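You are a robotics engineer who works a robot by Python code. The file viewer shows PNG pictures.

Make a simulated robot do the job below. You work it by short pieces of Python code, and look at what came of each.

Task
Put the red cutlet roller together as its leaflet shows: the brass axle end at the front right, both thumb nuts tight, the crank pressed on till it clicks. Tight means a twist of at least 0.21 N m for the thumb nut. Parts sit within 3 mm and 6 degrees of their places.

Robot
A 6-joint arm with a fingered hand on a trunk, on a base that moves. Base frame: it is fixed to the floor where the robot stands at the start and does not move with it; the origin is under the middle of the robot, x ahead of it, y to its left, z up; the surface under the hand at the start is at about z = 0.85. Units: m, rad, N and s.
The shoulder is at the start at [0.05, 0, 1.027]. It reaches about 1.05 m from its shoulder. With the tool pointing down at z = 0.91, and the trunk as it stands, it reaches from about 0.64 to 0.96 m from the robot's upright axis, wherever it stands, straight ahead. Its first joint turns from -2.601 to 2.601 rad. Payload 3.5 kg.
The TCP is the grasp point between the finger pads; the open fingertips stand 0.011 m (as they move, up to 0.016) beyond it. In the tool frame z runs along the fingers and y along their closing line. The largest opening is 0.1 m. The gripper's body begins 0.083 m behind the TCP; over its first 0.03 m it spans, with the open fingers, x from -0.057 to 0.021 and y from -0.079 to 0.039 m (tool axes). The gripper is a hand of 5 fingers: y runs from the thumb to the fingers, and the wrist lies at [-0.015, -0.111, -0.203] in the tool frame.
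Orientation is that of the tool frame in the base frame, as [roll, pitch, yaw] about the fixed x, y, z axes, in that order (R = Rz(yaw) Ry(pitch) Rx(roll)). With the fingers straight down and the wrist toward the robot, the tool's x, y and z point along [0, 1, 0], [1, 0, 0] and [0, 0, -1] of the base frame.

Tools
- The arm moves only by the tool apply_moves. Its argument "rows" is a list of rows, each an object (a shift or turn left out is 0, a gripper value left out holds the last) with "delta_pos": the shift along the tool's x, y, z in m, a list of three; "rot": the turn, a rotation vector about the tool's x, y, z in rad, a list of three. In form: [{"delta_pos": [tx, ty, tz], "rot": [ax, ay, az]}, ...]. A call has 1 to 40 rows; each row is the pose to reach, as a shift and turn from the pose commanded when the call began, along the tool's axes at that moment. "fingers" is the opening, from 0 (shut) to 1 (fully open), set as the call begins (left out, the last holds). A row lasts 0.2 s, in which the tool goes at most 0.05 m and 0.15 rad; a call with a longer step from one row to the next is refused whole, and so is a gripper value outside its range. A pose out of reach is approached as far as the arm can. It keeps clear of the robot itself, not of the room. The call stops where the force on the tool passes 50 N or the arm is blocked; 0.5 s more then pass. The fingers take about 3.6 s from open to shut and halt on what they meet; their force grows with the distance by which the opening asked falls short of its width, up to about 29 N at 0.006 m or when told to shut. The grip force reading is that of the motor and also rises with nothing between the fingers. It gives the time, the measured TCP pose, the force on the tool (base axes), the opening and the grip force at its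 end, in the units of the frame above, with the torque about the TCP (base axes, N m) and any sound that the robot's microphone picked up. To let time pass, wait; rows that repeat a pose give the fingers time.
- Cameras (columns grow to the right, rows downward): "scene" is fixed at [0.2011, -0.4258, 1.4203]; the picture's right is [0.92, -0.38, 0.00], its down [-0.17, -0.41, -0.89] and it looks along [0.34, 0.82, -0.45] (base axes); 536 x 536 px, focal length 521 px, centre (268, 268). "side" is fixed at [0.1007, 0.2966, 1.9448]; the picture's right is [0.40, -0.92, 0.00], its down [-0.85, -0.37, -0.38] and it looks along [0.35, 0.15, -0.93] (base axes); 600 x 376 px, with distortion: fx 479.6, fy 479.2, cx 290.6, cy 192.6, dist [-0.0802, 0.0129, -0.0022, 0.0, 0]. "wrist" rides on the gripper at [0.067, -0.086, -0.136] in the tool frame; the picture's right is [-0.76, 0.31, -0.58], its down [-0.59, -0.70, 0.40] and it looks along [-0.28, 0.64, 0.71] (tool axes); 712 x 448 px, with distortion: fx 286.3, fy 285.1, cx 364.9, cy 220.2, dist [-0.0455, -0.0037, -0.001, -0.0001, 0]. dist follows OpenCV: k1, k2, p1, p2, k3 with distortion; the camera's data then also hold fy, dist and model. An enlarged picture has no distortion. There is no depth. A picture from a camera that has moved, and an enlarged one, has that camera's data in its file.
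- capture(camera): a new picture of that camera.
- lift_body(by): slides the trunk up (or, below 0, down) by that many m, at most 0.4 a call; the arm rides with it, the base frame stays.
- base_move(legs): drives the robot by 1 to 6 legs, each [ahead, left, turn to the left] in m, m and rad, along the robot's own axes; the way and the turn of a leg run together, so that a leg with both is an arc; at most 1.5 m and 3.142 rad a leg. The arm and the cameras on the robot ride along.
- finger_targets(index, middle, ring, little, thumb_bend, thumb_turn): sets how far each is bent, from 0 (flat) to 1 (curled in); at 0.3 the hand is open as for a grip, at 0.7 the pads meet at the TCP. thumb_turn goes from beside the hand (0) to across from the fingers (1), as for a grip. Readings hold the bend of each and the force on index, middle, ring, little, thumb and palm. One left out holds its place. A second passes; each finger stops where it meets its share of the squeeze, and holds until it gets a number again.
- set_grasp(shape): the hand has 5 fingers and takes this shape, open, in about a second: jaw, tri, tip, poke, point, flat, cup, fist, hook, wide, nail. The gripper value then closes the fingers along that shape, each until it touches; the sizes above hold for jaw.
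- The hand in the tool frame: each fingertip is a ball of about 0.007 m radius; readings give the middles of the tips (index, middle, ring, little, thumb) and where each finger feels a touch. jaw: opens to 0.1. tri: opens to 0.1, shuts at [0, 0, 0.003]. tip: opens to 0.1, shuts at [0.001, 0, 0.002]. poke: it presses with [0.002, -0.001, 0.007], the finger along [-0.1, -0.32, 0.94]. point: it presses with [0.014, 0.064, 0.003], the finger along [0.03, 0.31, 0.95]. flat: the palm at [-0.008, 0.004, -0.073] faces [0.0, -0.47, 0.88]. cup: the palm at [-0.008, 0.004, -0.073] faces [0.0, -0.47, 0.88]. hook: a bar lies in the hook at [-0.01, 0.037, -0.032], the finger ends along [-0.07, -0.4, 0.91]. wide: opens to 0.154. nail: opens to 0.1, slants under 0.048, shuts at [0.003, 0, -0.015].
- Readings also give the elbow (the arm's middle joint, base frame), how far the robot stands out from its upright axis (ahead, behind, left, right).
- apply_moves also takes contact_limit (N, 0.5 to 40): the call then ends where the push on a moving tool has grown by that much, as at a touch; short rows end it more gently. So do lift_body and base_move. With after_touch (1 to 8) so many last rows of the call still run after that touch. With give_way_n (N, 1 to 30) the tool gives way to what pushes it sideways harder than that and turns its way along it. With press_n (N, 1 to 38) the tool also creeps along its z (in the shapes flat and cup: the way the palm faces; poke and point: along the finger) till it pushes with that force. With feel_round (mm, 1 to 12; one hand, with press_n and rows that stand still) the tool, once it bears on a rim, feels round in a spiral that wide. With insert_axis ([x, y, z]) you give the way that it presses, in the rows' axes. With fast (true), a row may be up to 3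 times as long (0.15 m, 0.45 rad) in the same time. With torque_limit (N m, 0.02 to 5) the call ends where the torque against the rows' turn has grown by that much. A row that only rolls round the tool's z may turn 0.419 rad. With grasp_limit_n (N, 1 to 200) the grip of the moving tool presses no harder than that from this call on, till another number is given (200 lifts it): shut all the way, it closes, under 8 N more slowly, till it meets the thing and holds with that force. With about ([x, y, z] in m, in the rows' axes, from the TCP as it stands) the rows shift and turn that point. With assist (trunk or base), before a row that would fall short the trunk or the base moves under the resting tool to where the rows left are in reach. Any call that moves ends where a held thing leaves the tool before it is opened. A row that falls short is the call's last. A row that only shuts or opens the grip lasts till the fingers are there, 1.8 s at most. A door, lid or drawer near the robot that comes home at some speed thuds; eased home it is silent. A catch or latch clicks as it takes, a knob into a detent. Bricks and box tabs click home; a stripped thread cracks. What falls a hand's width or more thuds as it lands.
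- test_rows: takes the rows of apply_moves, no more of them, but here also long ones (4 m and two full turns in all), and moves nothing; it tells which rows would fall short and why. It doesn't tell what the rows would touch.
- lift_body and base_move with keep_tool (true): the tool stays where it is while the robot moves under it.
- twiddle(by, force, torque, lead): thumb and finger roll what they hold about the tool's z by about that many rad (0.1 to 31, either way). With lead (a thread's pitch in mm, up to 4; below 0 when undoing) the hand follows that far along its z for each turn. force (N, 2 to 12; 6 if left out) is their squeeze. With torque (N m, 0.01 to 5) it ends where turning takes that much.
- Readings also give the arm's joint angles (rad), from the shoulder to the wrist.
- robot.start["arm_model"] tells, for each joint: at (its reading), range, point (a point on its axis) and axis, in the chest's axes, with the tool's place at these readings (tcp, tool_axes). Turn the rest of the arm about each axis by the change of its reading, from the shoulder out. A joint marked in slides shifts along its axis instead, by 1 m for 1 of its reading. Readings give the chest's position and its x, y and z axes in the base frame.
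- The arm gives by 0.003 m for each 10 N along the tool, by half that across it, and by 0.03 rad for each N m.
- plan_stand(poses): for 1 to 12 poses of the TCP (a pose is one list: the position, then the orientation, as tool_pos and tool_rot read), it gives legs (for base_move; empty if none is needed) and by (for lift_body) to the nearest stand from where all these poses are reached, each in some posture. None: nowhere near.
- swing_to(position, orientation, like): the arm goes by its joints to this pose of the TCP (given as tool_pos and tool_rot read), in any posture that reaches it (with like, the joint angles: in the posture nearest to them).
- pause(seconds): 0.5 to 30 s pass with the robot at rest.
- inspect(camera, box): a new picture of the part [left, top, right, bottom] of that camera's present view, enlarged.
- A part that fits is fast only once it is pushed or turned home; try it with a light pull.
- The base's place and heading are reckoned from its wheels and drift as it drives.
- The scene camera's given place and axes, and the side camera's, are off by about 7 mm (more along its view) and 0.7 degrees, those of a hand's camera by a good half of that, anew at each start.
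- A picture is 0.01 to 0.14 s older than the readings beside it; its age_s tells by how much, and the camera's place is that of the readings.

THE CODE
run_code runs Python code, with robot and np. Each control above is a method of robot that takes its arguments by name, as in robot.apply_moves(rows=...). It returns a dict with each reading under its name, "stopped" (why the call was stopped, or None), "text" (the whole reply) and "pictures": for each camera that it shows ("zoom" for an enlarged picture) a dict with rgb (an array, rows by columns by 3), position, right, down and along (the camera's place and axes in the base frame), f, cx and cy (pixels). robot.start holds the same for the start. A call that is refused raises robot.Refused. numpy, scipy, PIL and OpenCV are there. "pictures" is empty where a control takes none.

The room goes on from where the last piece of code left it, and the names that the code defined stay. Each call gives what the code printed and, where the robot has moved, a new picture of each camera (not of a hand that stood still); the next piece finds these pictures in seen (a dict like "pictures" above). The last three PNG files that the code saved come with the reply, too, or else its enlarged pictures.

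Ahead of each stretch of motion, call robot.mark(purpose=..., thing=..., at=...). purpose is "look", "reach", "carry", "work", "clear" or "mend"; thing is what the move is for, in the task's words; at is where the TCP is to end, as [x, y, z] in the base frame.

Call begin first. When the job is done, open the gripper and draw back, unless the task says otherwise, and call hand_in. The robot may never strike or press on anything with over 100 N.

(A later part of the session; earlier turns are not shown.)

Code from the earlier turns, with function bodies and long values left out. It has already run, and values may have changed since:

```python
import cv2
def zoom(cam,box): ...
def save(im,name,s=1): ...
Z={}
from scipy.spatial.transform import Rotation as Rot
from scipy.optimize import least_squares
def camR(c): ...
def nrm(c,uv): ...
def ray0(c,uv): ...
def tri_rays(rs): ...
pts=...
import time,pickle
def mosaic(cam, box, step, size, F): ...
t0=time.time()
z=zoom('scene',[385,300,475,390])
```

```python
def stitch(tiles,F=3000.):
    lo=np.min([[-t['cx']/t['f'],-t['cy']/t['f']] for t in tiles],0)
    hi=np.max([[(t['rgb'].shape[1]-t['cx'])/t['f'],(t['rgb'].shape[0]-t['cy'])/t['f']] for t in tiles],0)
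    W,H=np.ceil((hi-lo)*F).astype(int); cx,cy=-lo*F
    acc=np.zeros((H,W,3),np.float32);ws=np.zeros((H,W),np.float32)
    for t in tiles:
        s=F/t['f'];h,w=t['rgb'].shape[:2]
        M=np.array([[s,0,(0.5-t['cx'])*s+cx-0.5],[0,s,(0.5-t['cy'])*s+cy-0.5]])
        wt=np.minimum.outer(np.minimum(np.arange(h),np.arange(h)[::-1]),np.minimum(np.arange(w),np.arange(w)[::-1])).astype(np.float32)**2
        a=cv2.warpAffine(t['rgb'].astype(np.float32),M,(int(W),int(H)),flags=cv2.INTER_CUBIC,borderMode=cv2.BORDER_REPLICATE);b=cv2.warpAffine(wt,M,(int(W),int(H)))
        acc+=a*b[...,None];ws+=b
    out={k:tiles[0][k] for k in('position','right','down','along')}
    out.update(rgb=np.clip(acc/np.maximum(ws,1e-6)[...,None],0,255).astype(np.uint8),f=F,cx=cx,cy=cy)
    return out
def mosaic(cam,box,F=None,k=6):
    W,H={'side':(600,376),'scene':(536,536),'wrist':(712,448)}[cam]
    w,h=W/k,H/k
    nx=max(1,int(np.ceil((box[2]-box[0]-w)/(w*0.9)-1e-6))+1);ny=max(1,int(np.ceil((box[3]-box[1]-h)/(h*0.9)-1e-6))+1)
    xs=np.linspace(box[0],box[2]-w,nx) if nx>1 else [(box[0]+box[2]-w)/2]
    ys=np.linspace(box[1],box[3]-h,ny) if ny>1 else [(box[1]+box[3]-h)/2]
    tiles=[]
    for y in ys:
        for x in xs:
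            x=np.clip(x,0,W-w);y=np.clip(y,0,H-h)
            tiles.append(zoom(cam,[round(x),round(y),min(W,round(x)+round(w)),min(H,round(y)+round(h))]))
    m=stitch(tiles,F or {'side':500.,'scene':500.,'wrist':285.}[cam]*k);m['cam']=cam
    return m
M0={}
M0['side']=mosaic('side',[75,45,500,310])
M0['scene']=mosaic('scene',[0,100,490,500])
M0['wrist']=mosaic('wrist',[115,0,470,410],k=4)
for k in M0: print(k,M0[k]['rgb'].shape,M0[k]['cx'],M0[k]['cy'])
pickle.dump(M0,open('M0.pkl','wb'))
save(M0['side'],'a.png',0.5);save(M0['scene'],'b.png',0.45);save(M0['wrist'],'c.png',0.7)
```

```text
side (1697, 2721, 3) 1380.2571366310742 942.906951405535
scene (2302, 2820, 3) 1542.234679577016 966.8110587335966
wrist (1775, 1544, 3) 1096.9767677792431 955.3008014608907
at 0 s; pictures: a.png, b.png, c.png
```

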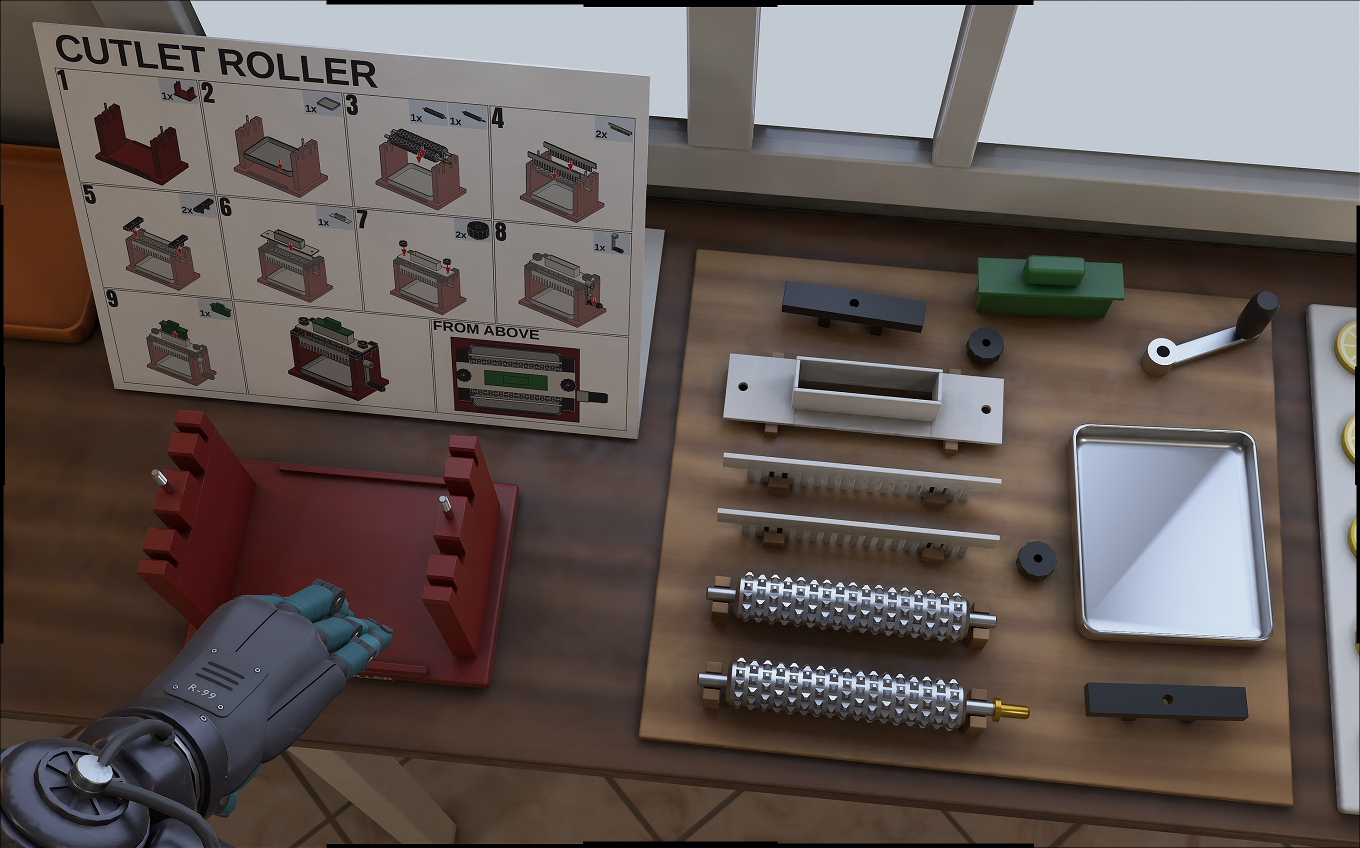

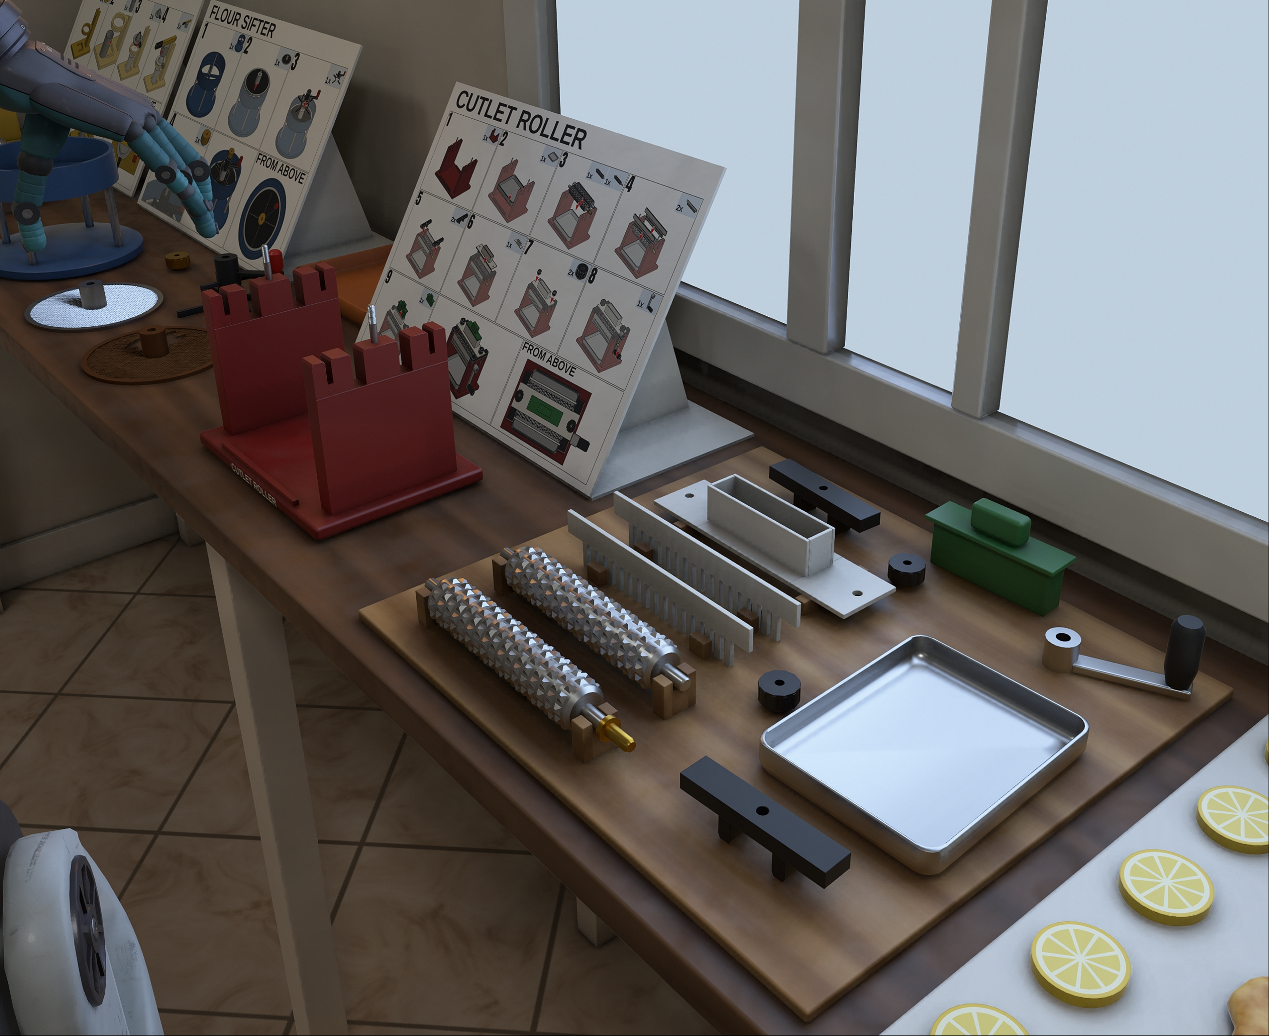

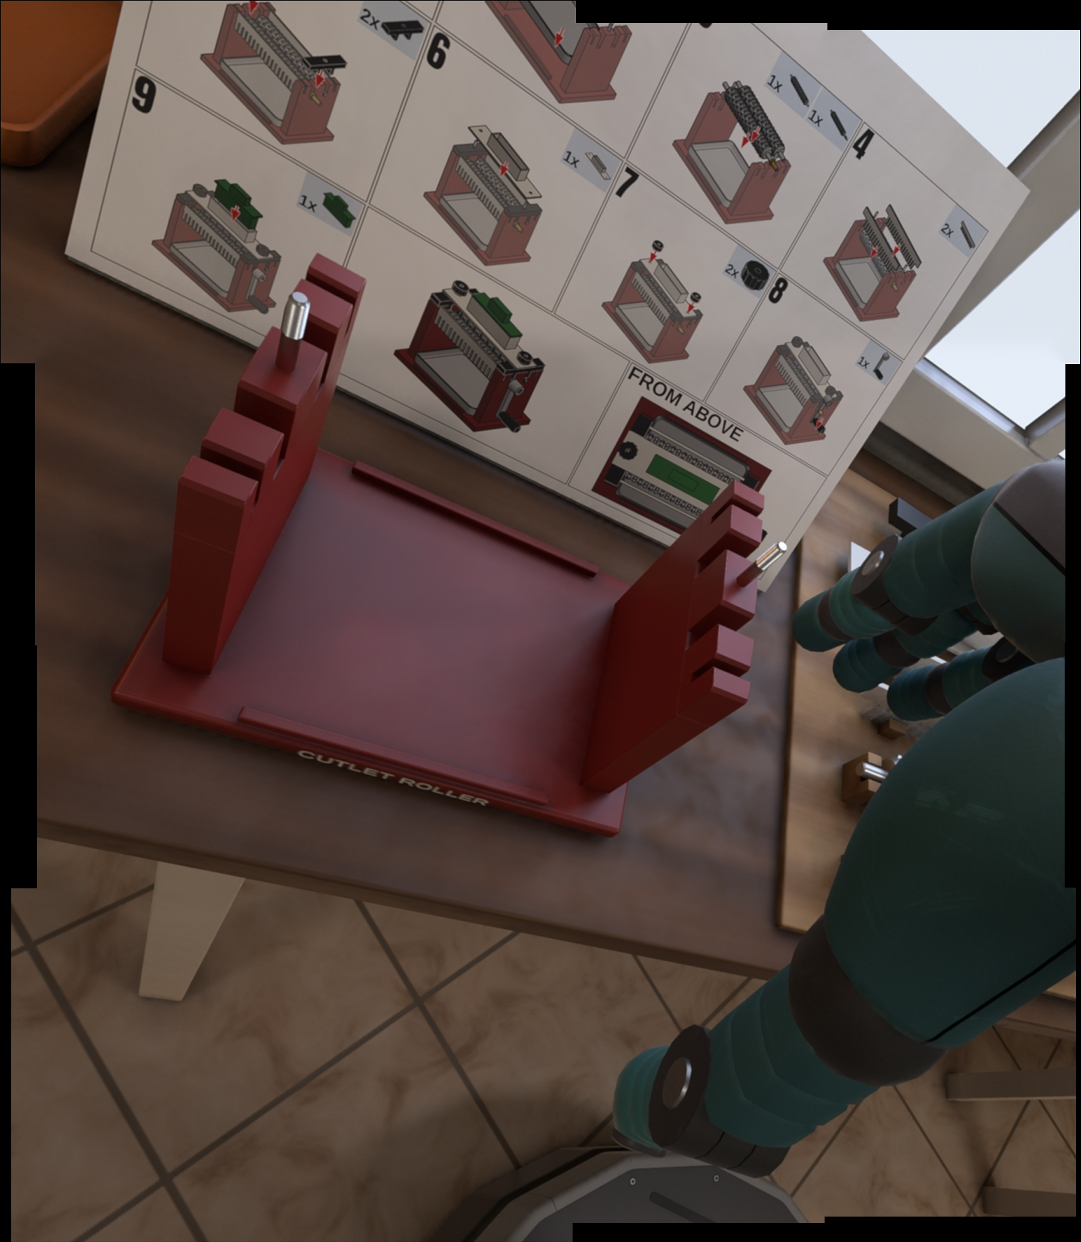

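```python
P={ # side(0.5), scene(0.45), wrist(0.7)
'boardFL':((639.5,736),(359,612),(781,927)),'boardFR':((1293,805),(808,1016),None),'boardBL':((696.5,250),(761,446),None),
'cap1':((1168,699.5),(762.5,810.5),None),'cap2':((854,302),(823,488),None),'nut1':((1038,558),(779.5,682.5),None),'nut2':((986,342),(907.5,562.5),None),
'crank':((1163.5,351.5),(1063,636.5),None),'holeL':((742.5,386),(689.5,495.5),None),'holeR':((986.5,409),(857.5,593),None),'handle':((1268.5,301.5),(1190.5,622.5),None),
'studL':((155.5,473),(266,246),(299,299)),'studR':((443.5,499.5),(372,306),(781,546)),
'leafTL':((33,23),(456,82.5),None),'leafTR':((650,77),(725.5,168.5),(1030,190)),'leafBL':((115,388),None,(66,253)),'leafBR':((637,437),(590,496),None)}
sc=(0.5,0.45,0.7);cams=('side','scene','wrist')
obs={k:{c:np.array(u)/s for c,u,s in zip(cams,v,sc) if u} for k,v in P.items()}
def patch(m,uv,h=30,s=4,marks=()):
    M=np.array([[s,0,(0.5-uv[0]+h)*s-0.5],[0,s,(0.5-uv[1]+h)*s-0.5]])
    im=cv2.warpAffine(m['rgb'],M,(int(2*h*s),int(2*h*s)),flags=cv2.INTER_CUBIC)
    im=(255*(im/255.)**0.7).astype(np.uint8)
    c=int(h*s);cv2.drawMarker(im,(c,c),(0,255,0),cv2.MARKER_CROSS,12,1)
    return im
def sheet(ims,n=6):
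    h,w=ims[0].shape[:2]
    ims=ims+[np.zeros_like(ims[0])]*(-len(ims)%n)
    return np.vstack([np.hstack(ims[i:i+n]) for i in range(0,len(ims),n)])
ims=[]
for k in obs:
    for c in obs[k]:
        im=patch(M0[c],obs[k][c],25,4);cv2.putText(im,k+' '+c,(2,12),0,0.45,(255,255,0),1);ims.append(im)
save(sheet(ims,7),'a.png')
```

```text
at 0 s; pictures: a.png
```

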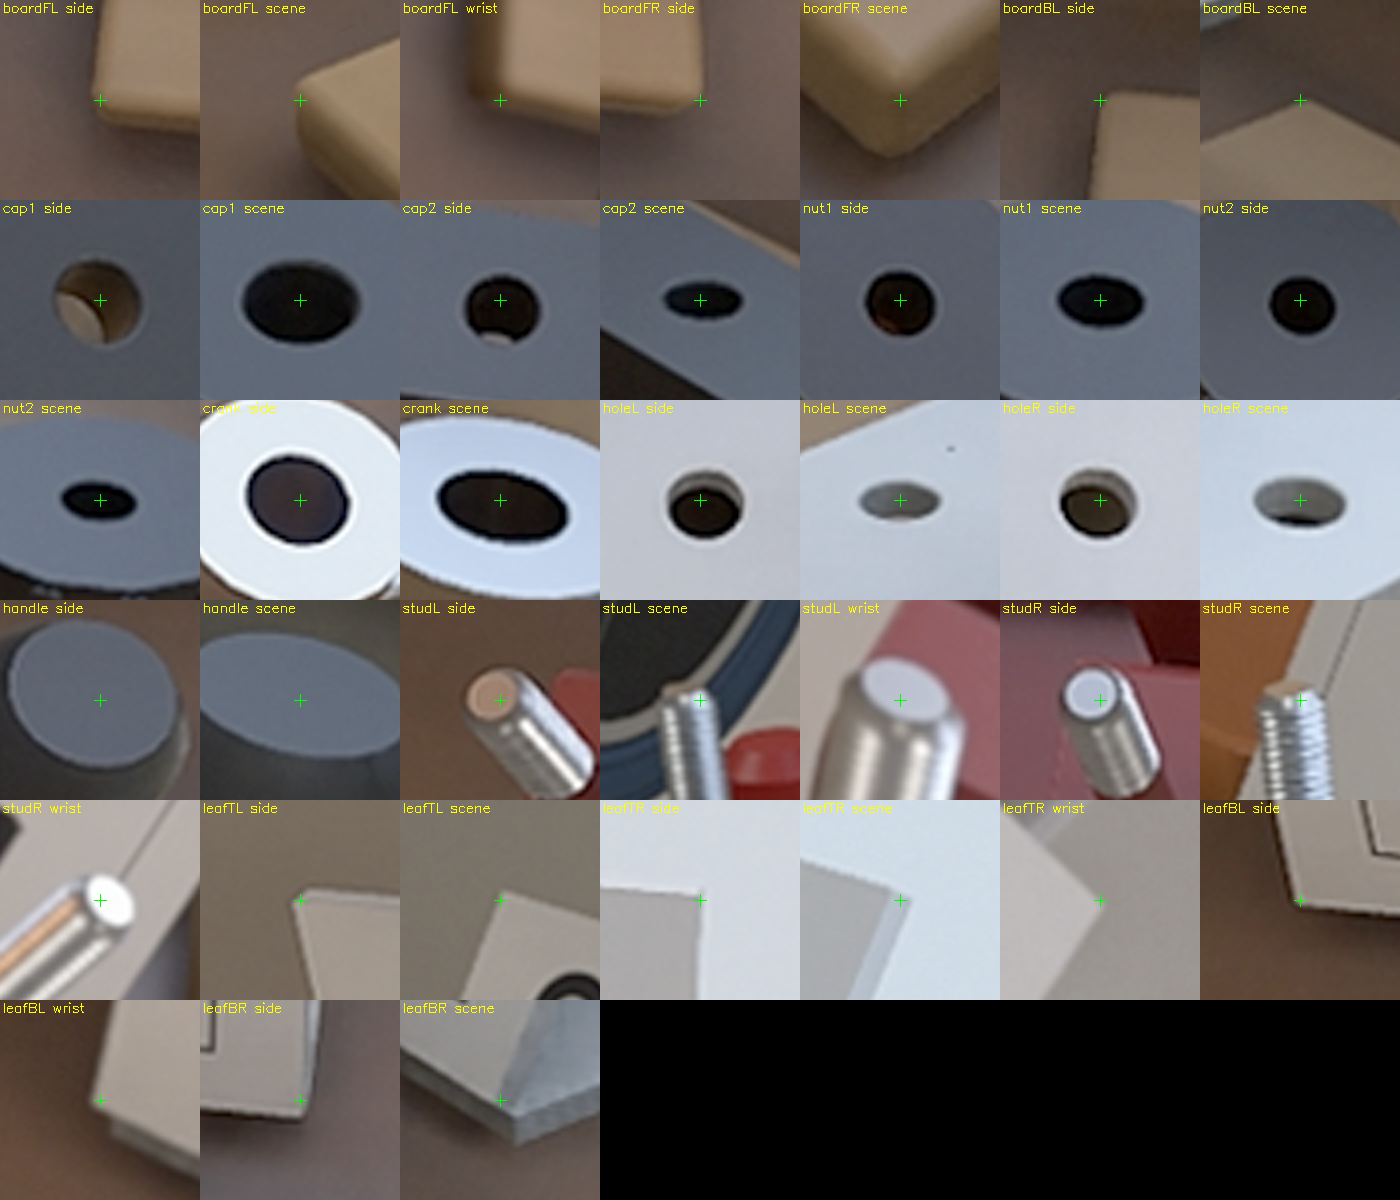

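```python
cor={'boardFL':[(-6,6),(0,-15),(0,5)],'boardFR':[(2,3),(-10,-8)],'boardBL':[(5,-8),(3,0)],'cap1':[(-2,3),(1,3)],'cap2':[(3,10),(3,0)],'nut1':[(0,3),(1,1)],'nut2':[(3,6),(-2,1)],'crank':[(-2,0),(3,7)],'holeL':[(6,5),(0,1)],'holeR':[(-2,4),(0,2)],'handle':[(-6,-6),(5,-5)],'studL':[(-6,-6),(-13,-13),(5,-11)],'studR':[(-10,-7),(-10,-13),(10,1)],'leafTL':[(-5,2),(3,-7)],'leafTR':[(2,-5),(-3,-6),(3,3)],'leafBL':[(-2,2),(-6,3)],'leafBR':[(3,15),(10,15)]}
obs={k:{c:np.array(u)/s for c,u,s in zip(cams,v,sc) if u} for k,v in P.items()}
for k in obs:
    for c,d in zip(obs[k],cor[k]): obs[k][c]=obs[k][c]+np.array(d)/4
def T4(R,t):
    T=np.eye(4);T[:3,:3]=R;T[:3,3]=t;return T
def D6(x): return T4(Rot.from_rotvec(x[3:6]).as_matrix(),x[:3])
def Tcam(m): return T4(camR(m),m['position'])
def ap(T,P): return np.asarray(P,float)@T[:3,:3].T+T[:3,3]
inv=np.linalg.inv
def proj(m,T,P):
    q=(np.asarray(P,float)-T[:3,3])@T[:3,:3]
    return q[...,:2]/q[...,2:3]*m['f']+[m['cx'],m['cy']]
def ray(m,T,uv):
    d=T[:3,:3]@np.array([(uv[0]-m['cx'])/m['f'],(uv[1]-m['cy'])/m['f'],1]);return T[:3,3],d/np.linalg.norm(d)
def BA0(obs):
    names=list(obs)
    def unpack(x):
        Ts={c:Tcam(M0[c])@D6(x[6*i:6*i+6]) for i,c in enumerate(cams)}
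        X={k:tri_rays([ray(M0[c],Ts[c],u) for c,u in obs[k].items()])[0] for k in names}
        return Ts,X
    def res(x):
        Ts,X=unpack(x);r=[]
        for k in names:
            s=1.5 if k.startswith(('board','leaf')) else 0.5
            for c,u in obs[k].items(): r+=list((proj(M0[c],Ts[c],X[k])-u)/s)
        for i,c in enumerate(cams):
            g=0.55 if c=='wrist' else 1
            r+=list(x[6*i:6*i+3]/(np.array([.004,.004,.007])*g))+list(x[6*i+3:6*i+6]/(0.007*g))
        for a,b,s in [('cap1','cap2',.0003),('nut1','nut2',.0003),('holeL','holeR',.0003),('studL','studR',.0003),('boardFL','boardFR',.0007),('boardFL','boardBL',.0007),('leafTL','leafTR',.0007)]: r.append((X[a][2]-X[b][2])/s)
        return np.array(r)
    s=least_squares(res,np.zeros(18),x_scale=0.01,loss='soft_l1')
    return unpack(s.x)+(s,)
Ts,X,s=BA0(obs)
print(s.x.reshape(3,6),np.sqrt(np.mean(s.fun**2)))
# leaflet dense matches
o=X['leafBL'];ex=X['leafBR']-o;ey=X['leafTL']-o
gu,gv=np.meshgrid(np.arange(1200)/1200,np.arange(900)/900)
G=o+gu[...,None]*ex+gv[...,None]*ey
def gray(m): return cv2.cvtColor(m['rgb'],cv2.COLOR_RGB2GRAY).astype(np.float32)
Wp={};UV={}
for c in cams:
    UV[c]=proj(M0[c],Ts[c],G).astype(np.float32)
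    Wp[c]=cv2.GaussianBlur(cv2.remap(gray(M0[c]),UV[c][...,0]-.5,UV[c][...,1]-.5,cv2.INTER_CUBIC),(0,0),1.2)
def subpix(R):
    _,mx,_,(i,j)=cv2.minMaxLoc(R)
    if not(0<i<R.shape[1]-1 and 0<j<R.shape[0]-1): return 0,np.zeros(2)
    g=np.array([R[j,i+1]-R[j,i-1],R[j+1,i]-R[j-1,i]])/2
    hxy=(R[j+1,i+1]+R[j-1,i-1]-R[j+1,i-1]-R[j-1,i+1])/4
    H=np.array([[R[j,i+1]+R[j,i-1]-2*R[j,i],hxy],[hxy,R[j+1,i]+R[j-1,i]-2*R[j,i]]])
    if np.linalg.eigvalsh(H).max()>-0.002: return 0,np.zeros(2)
    return mx,np.array([i,j])-np.linalg.solve(H,g)
n=0
for y in range(70,850,110):
    for x in range(70,1150,130):
        t=Wp['side'][y-35:y+36,x-35:x+36]
        if t.std()<8: continue
        ob={'side':proj(M0['side'],Ts['side'],o+x/1200*ex+y/900*ey)}
        for c in ('scene','wrist'):
            mx,d=subpix(cv2.matchTemplate(Wp[c][y-47:y+48,x-47:x+48],t,cv2.TM_CCOEFF_NORMED))
            if mx>0.93: d=d-12;ob[c]=proj(M0[c],Ts[c],o+(x+d[0])/1200*ex+(y+d[1])/900*ey)
        if len(ob)>1: obs['L%d'%n]=ob;n+=1
print(n)
Ts,X,s=BA0(obs)
print(s.x.reshape(3,6),np.sqrt(np.mean(s.fun**2)))
for k in P: print(k,X[k],[np.round(proj(M0[c],Ts[c],X[k])-u,1) for c,u in obs[k].items()])
```

```text
[[-0.0004 -0.0014  0.0111 -0.0017 -0.0024 -0.001 ]
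 [ 0.0017 -0.0045 -0.0054 -0.0054  0.011   0.0006]
 [-0.0005  0.0012 -0.0004 -0.0008  0.0012 -0.0001]] 0.45890210533405035
57
[[ 0.0004 -0.001   0.0115 -0.0011 -0.0035 -0.0007]
 [ 0.0016 -0.0041 -0.0042 -0.0051  0.011   0.0007]
 [-0.0006  0.0009 -0.0008 -0.0013  0.0007 -0.0002]] 0.29178774417897185
boardFL [0.3024 0.4272 0.8596] [array([0.9, 0.7]), array([-2.7,  1.1]), array([ 0.3, -2.8])]
boardFR [ 0.4421 -0.018   0.8597] [array([-0.1,  0.2]), array([ 0.4, -0.2])]
boardBL [0.6906 0.5494 0.8599] [array([-0.2,  0.4]), array([ 0.4, -0.2])]
cap1 [0.4694 0.0916 0.8912] [array([ 0.1, -0.2]), array([-0.2,  0.1])]
cap2 [0.6777 0.409  0.8912] [array([-0.1,  0.2]), array([ 0.2, -0.1])]
nut1 [0.5386 0.2081 0.8784] [array([-0.1,  0.1]), array([ 0.1, -0.1])]
nut2 [0.693  0.3023 0.8784] [array([-0.1,  0.2]), array([ 0.2, -0.1])]
crank [0.7384 0.1728 0.8824] [array([-0.1,  0.1]), array([ 0.2, -0.1])]
holeL [0.5828 0.4636 0.8764] [array([ 0., -0.]), array([-0.,  0.])]
holeR [0.6395 0.2833 0.8763] [array([ 0., -0.]), array([-0.1,  0. ])]
handle [0.7915 0.1159 0.9172] [array([ 0.4, -0.5]), array([-0.7,  0.4])]
studL [0.3035 0.7659 1.0339] [array([-0.1, -0. ]), array([-0. ,  0.1]), array([ 0.2, -0.1])]
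studR [0.3614 0.5861 1.0339] [array([ 0.4, -0.2]), array([-0.3, -0.1]), array([-0.2, -0.1])]
leafTL [0.5341 0.9688 1.1163] [array([-0.2,  0.3]), array([ 0.2, -0.1])]
leafTR [0.6595 0.5701 1.1161] [array([-0.3, -0.4]), array([ 0. , -0.6]), array([-0.3,  1. ])]
leafBL [0.3919 0.9244 0.8574] [array([-0.1, -0. ]), array([0.1, 0.1])]
leafBR [0.5177 0.5254 0.8561] [array([ 0.5, -0.9]), array([-1. ,  0.4])]
at 0 s; pictures: none, as the robot has not moved
```

```python
d=X['studL']-X['studR'];th=np.arctan2(d[1],d[0])-np.pi/2
mid=(X['studL']+X['studR'])/2
Rz=lambda a:Rot.from_euler('z',a).as_matrix();Ry=lambda a:Rot.from_euler('y',a).as_matrix();Rx=lambda a:Rot.from_euler('x',a).as_matrix()
BW0=T4(Rz(th),[mid[0],mid[1],0]);print(np.degrees(th),np.linalg.norm(d),mid)
TW={c:inv(BW0)@Ts[c] for c in cams}
XW={k:ap(inv(BW0),X[k]) for k in X}
for k in P:print(k,XW[k])
for c in cams: M0[c]['T']=TW[c];print(c,TW[c][:3,3])
print('robot',inv(BW0)[:3,3])
def rect(m,axis,val,ur,vr,px=0.0002,grid=0.01,T=None,gam=0.6,F=np.eye(4)):
    # axis 'z': u=-y (right), v=x (up) ; axis 'y': u=x, v=z ; axis 'x': u=-y, v=z
    T=m['T'] if T is None else T
    us=np.arange(ur[0],ur[1],px*np.sign(ur[1]-ur[0]));vs=np.arange(vr[1],vr[0],-px)
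    U,V=np.meshgrid(us,vs);C=np.full_like(U,val)
    G={'z':np.stack([V,U,C],-1),'y':np.stack([U,C,V],-1),'x':np.stack([C,U,V],-1)}[axis]
    uv=proj(m,T,ap(F,G)).astype(np.float32)
    im=cv2.remap(m['rgb'],uv[...,0]-.5,uv[...,1]-.5,cv2.INTER_CUBIC);im=(255*(im/255.)**gam).astype(np.uint8)
    ov=im.copy()
    for g in np.arange(np.ceil(min(ur)/grid),np.floor(max(ur)/grid)+1)*grid:
        i=int(round(abs(g-ur[0])/px));cv2.line(ov,(i,0),(i,im.shape[0]),(0,255,255),1)
    for g in np.arange(np.ceil(vr[0]/grid),np.floor(vr[1]/grid)+1)*grid:
        j=int(round((vr[1]-g)/px));cv2.line(ov,(0,j),(im.shape[1],j),(0,255,255),1)
    im=cv2.addWeighted(im,.72,ov,.28,0)
    for g in np.arange(np.ceil(min(ur)/grid),np.floor(max(ur)/grid)+1)*grid:
        i=int(round(abs(g-ur[0])/px));cv2.putText(im,'%d'%round(g*1000),(i+2,12),0,.38,(255,255,0),1)
    for g in np.arange(np.ceil(vr[0]/grid),np.floor(vr[1]/grid)+1)*grid:
        j=int(round((vr[1]-g)/px));cv2.putText(im,'%d'%round(g*1000),(2,j-2),0,.38,(255,255,0),1)
    return im
save(rect(M0['scene'],'y',-0.1045,(-.1,.1),(.84,1.04)),'a.png')
save(np.vstack([rect(M0['side'],'z',1.001,(.13,-.13),(-.07,.07)),rect(M0['wrist'],'z',1.001,(.13,-.13),(-.07,.07))]),'b.png')
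```

```text
17.834317744932427 0.1889240027122962 [0.3325 0.676  1.0339]
boardFL [-0.1048 -0.2276  0.8596]
boardFR [-0.1082 -0.6943  0.8597]
boardBL [ 0.3022 -0.2302  0.8599]
cap1 [-0.0487 -0.5983  0.8912]
cap2 [ 0.2468 -0.3599  0.8912]
nut1 [ 0.0529 -0.5086  0.8784]
nut2 [ 0.2288 -0.4662  0.8784]
crank [ 0.2323 -0.6033  0.8824]
holeL [ 0.1733 -0.2789  0.8764]
holeR [ 0.172  -0.4679  0.8763]
handle [ 0.2655 -0.6738  0.9172]
studL [0.     0.0945 1.0339]
studR [ 0.     -0.0945  1.0339]
leafTL [0.2816 0.217  1.1163]
leafTR [ 0.2789 -0.201   1.1161]
leafBL [0.1327 0.2183 0.8574]
leafBR [ 0.1302 -0.2001  0.8561]
side [-0.3315 -0.2901  1.9345]
scene [-0.4625 -1.0111  1.4259]
wrist [-0.2226  0.0518  1.2518]
robot [-0.5235 -0.5417  0.    ]
at 0 s; pictures: a.png, b.png
```

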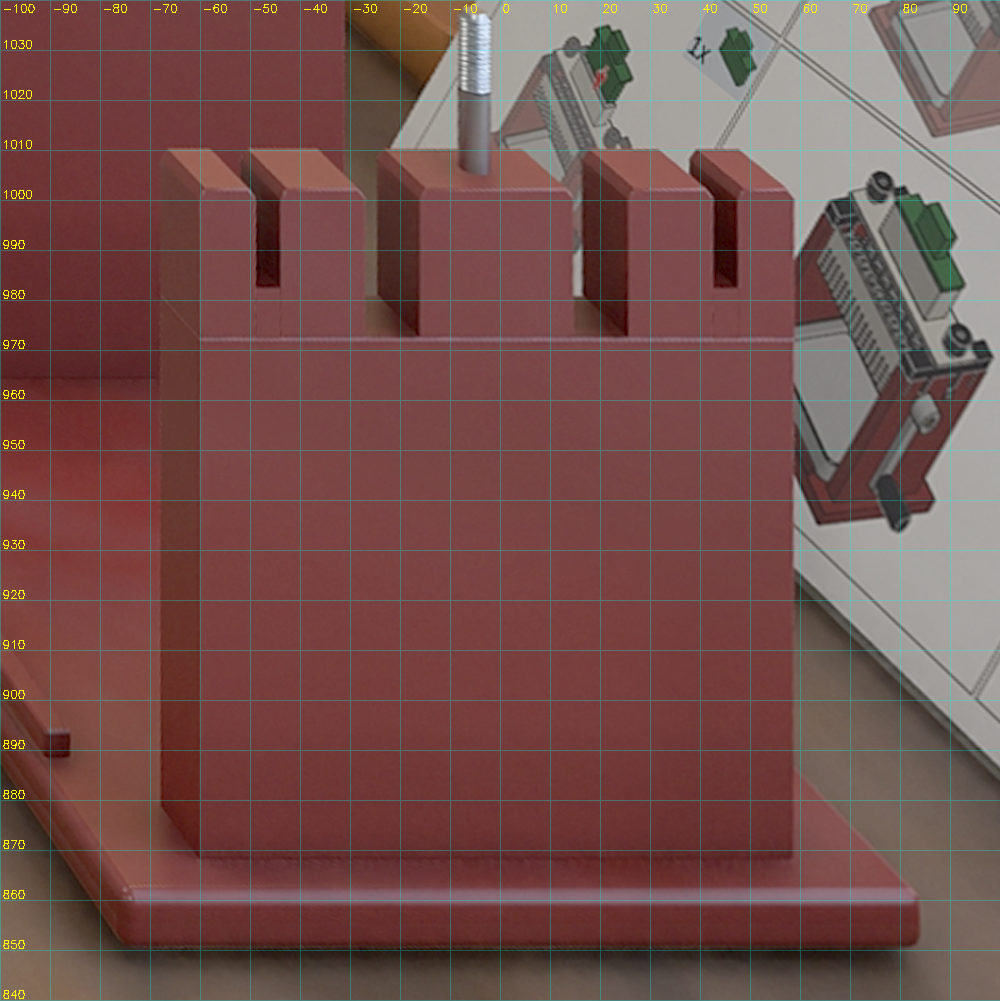

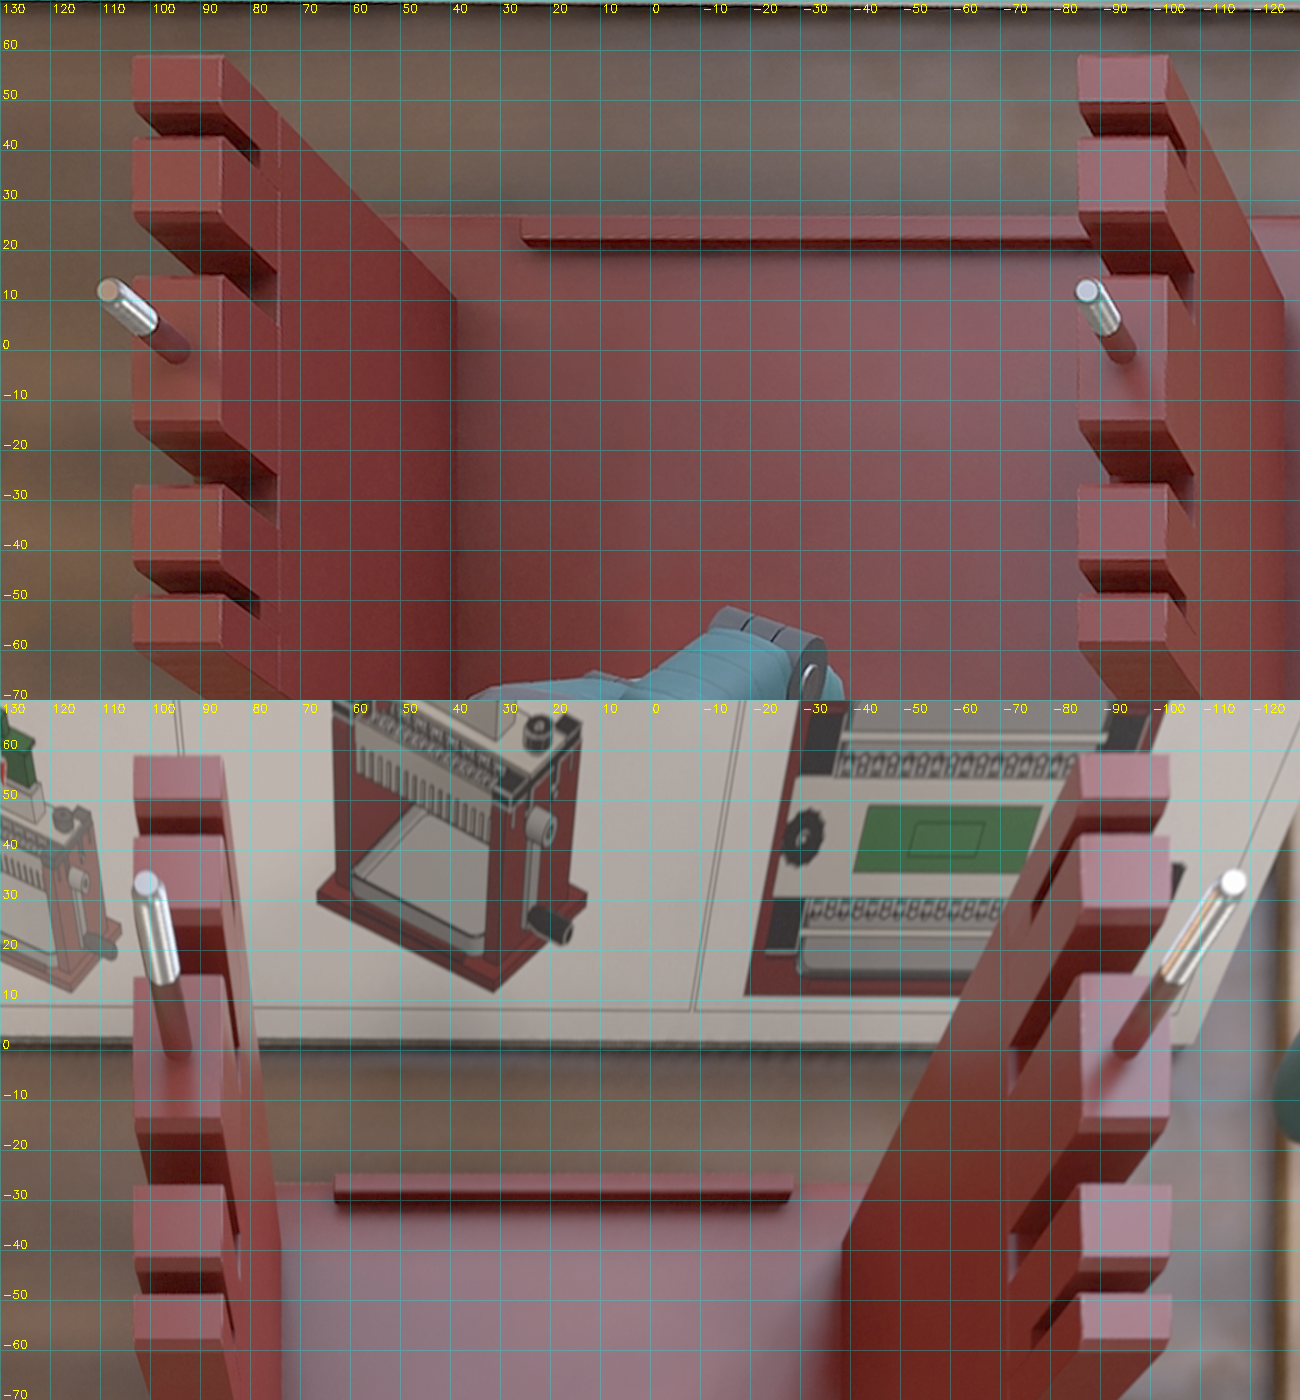

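```python
save(np.hstack([rect(M0[c],'z',0.880,(-.52,-.70),(-.02,.19),px=.00025) for c in('side','scene')]),'a.png')
save(np.vstack([rect(M0[c],'z',0.873,(.13,-.13),(-.09,.09),px=.00025) for c in('side','wrist')]),'b.png')
save(np.vstack([rect(M0[c],'z',0.884,(-.25,-.53),(-.08,.05),px=.0002) for c in('side','scene')]),'c.png')
```

```text
at 0 s; pictures: a.png, b.png, c.png
```

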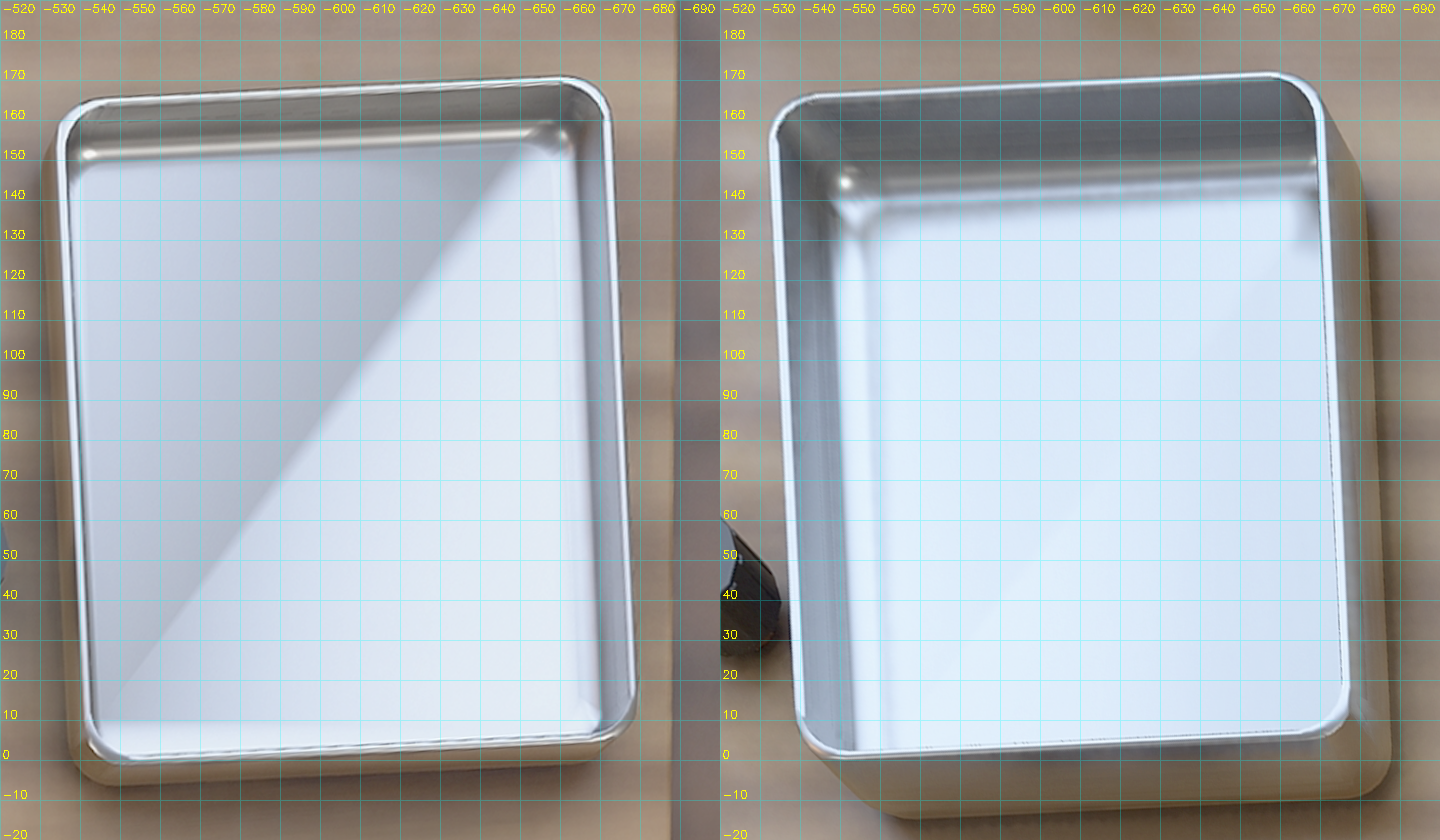

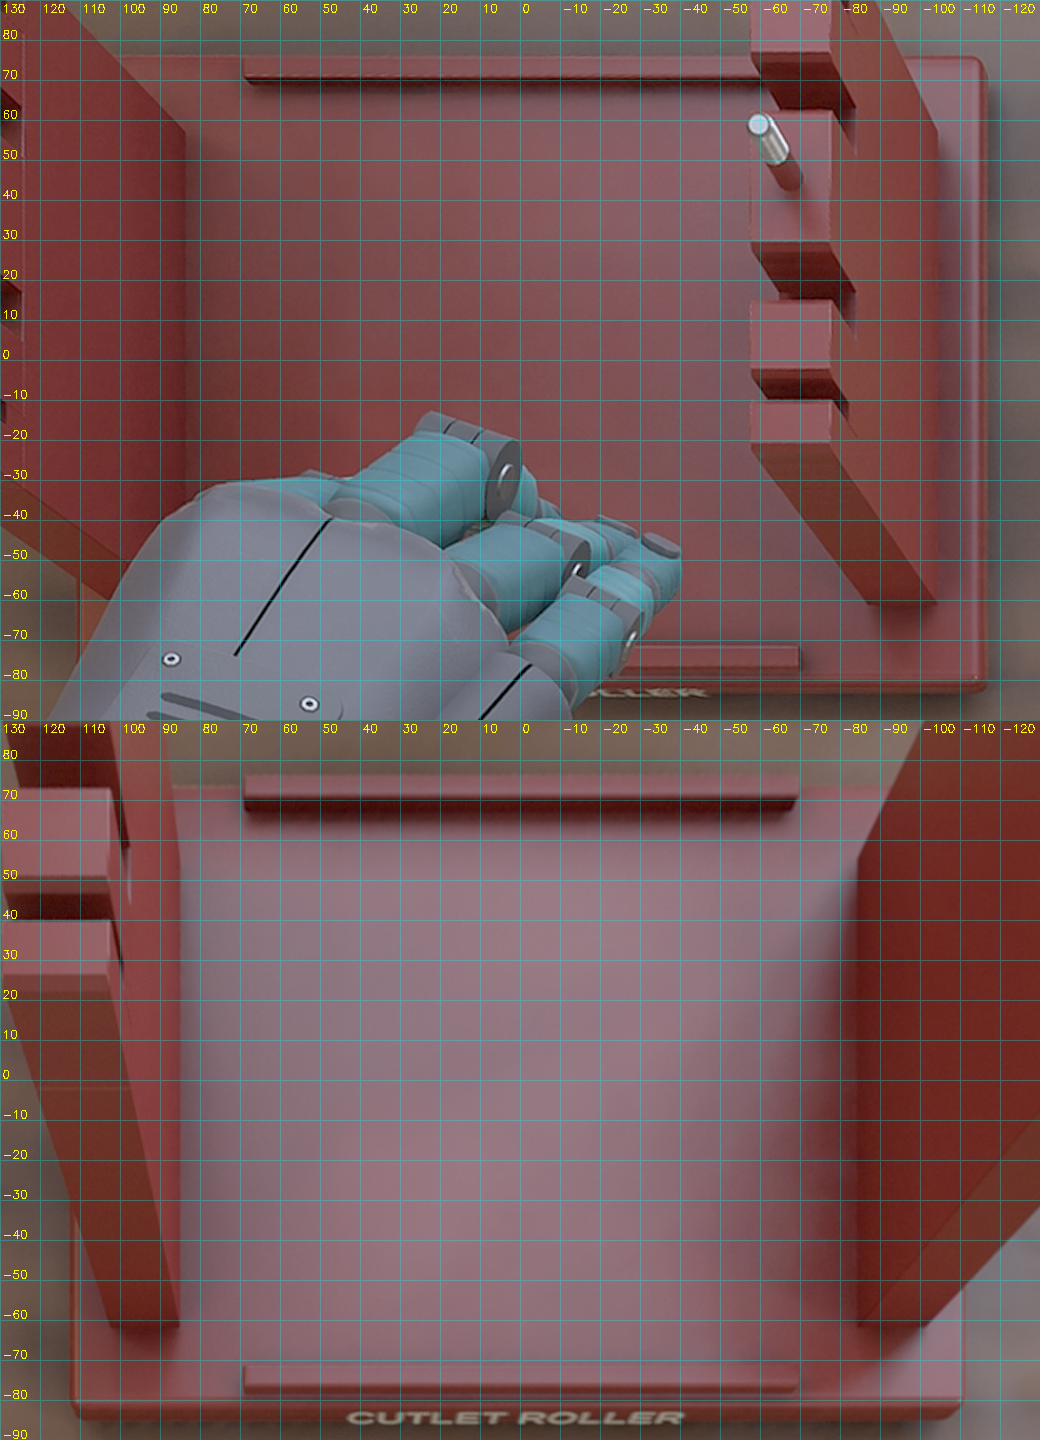

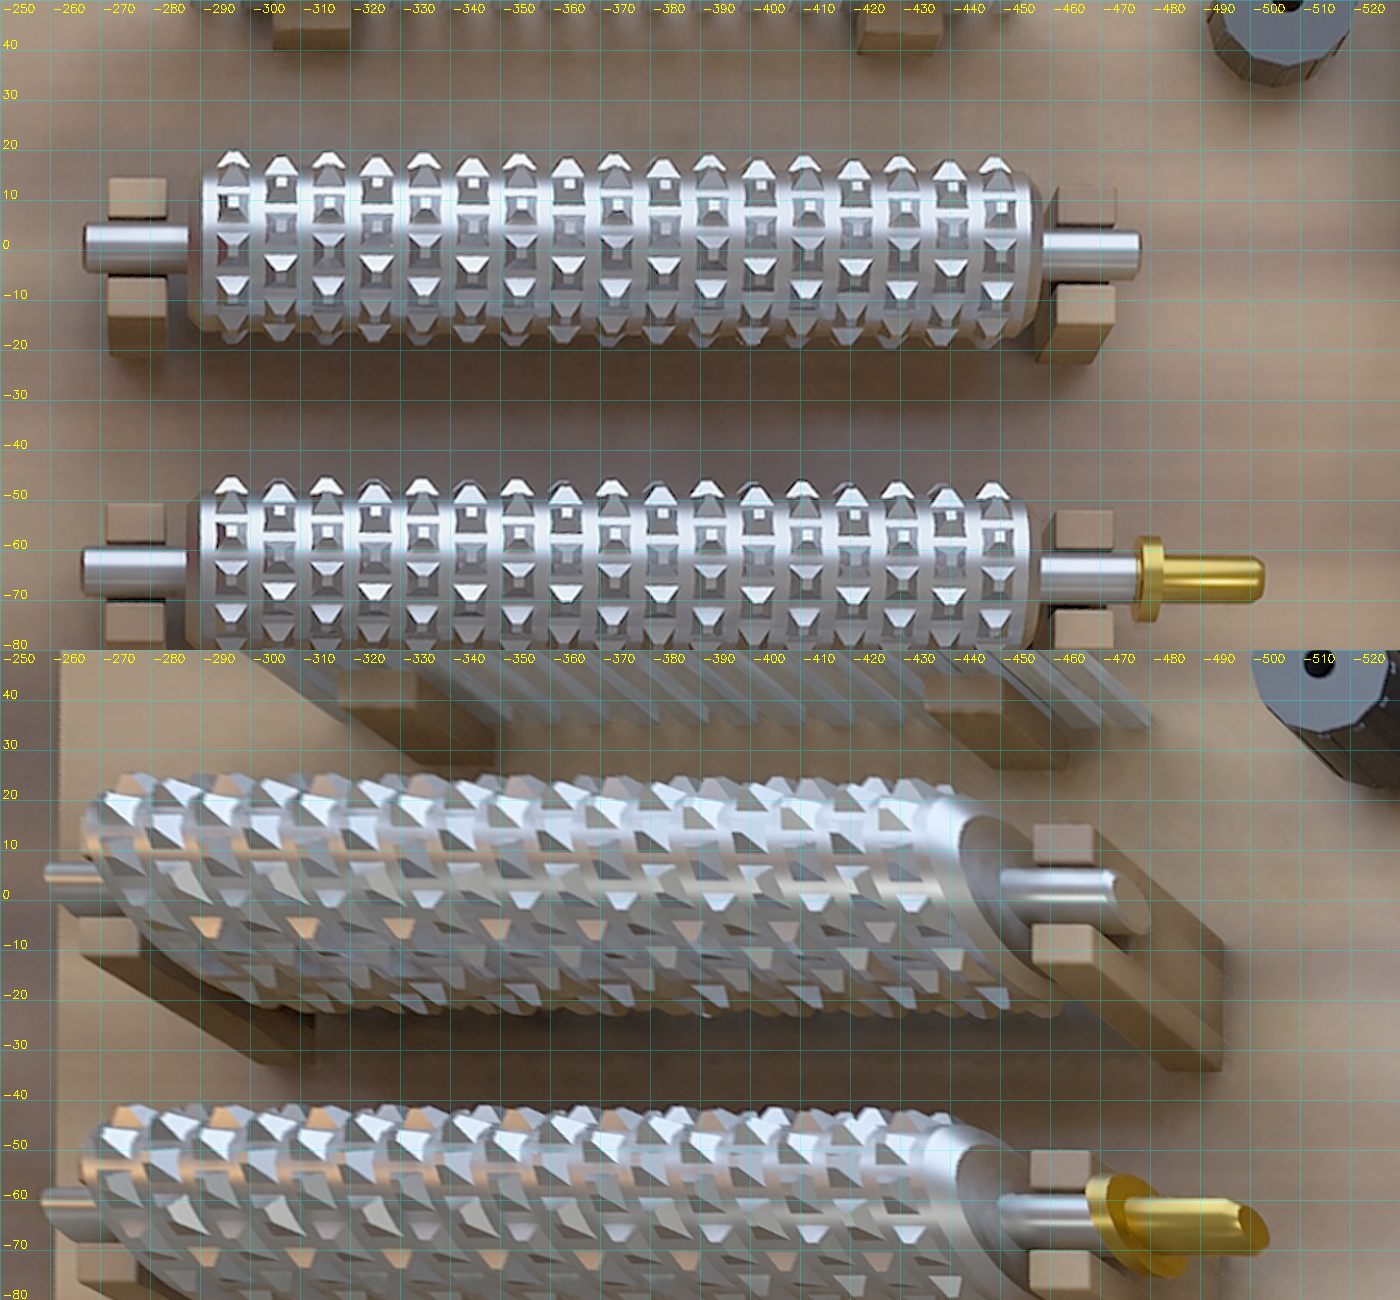

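```python
save(np.vstack([rect(M0[c],'z',0.906,(-.25,-.53),(.04,.13),px=.0002) for c in('side','scene')]+[rect(M0['scene'],'x',0.0565,(-.25,-.53),(.85,.92),px=.0002)]),'a.png')
save(np.vstack([rect(M0['side'],'z',0.8764,(-.25,-.53),(.135,.26),px=.0002),rect(M0['side'],'z',0.906,(-.25,-.53),(.14,.2),px=.0002),rect(M0['scene'],'z',0.906,(-.25,-.53),(.14,.2),px=.0002)]),'b.png')
save(np.vstack([rect(M0['side'],'z',0.8824,(-.42,-.70),(.2,.32),px=.0002),rect(M0['side'],'z',0.906,(-.42,-.70),(.25,.32),px=.0002),rect(M0['scene'],'z',0.906,(-.42,-.70),(.25,.32),px=.0002)]),'c.png')
```

```text
at 0 s; pictures: a.png, b.png, c.png
```

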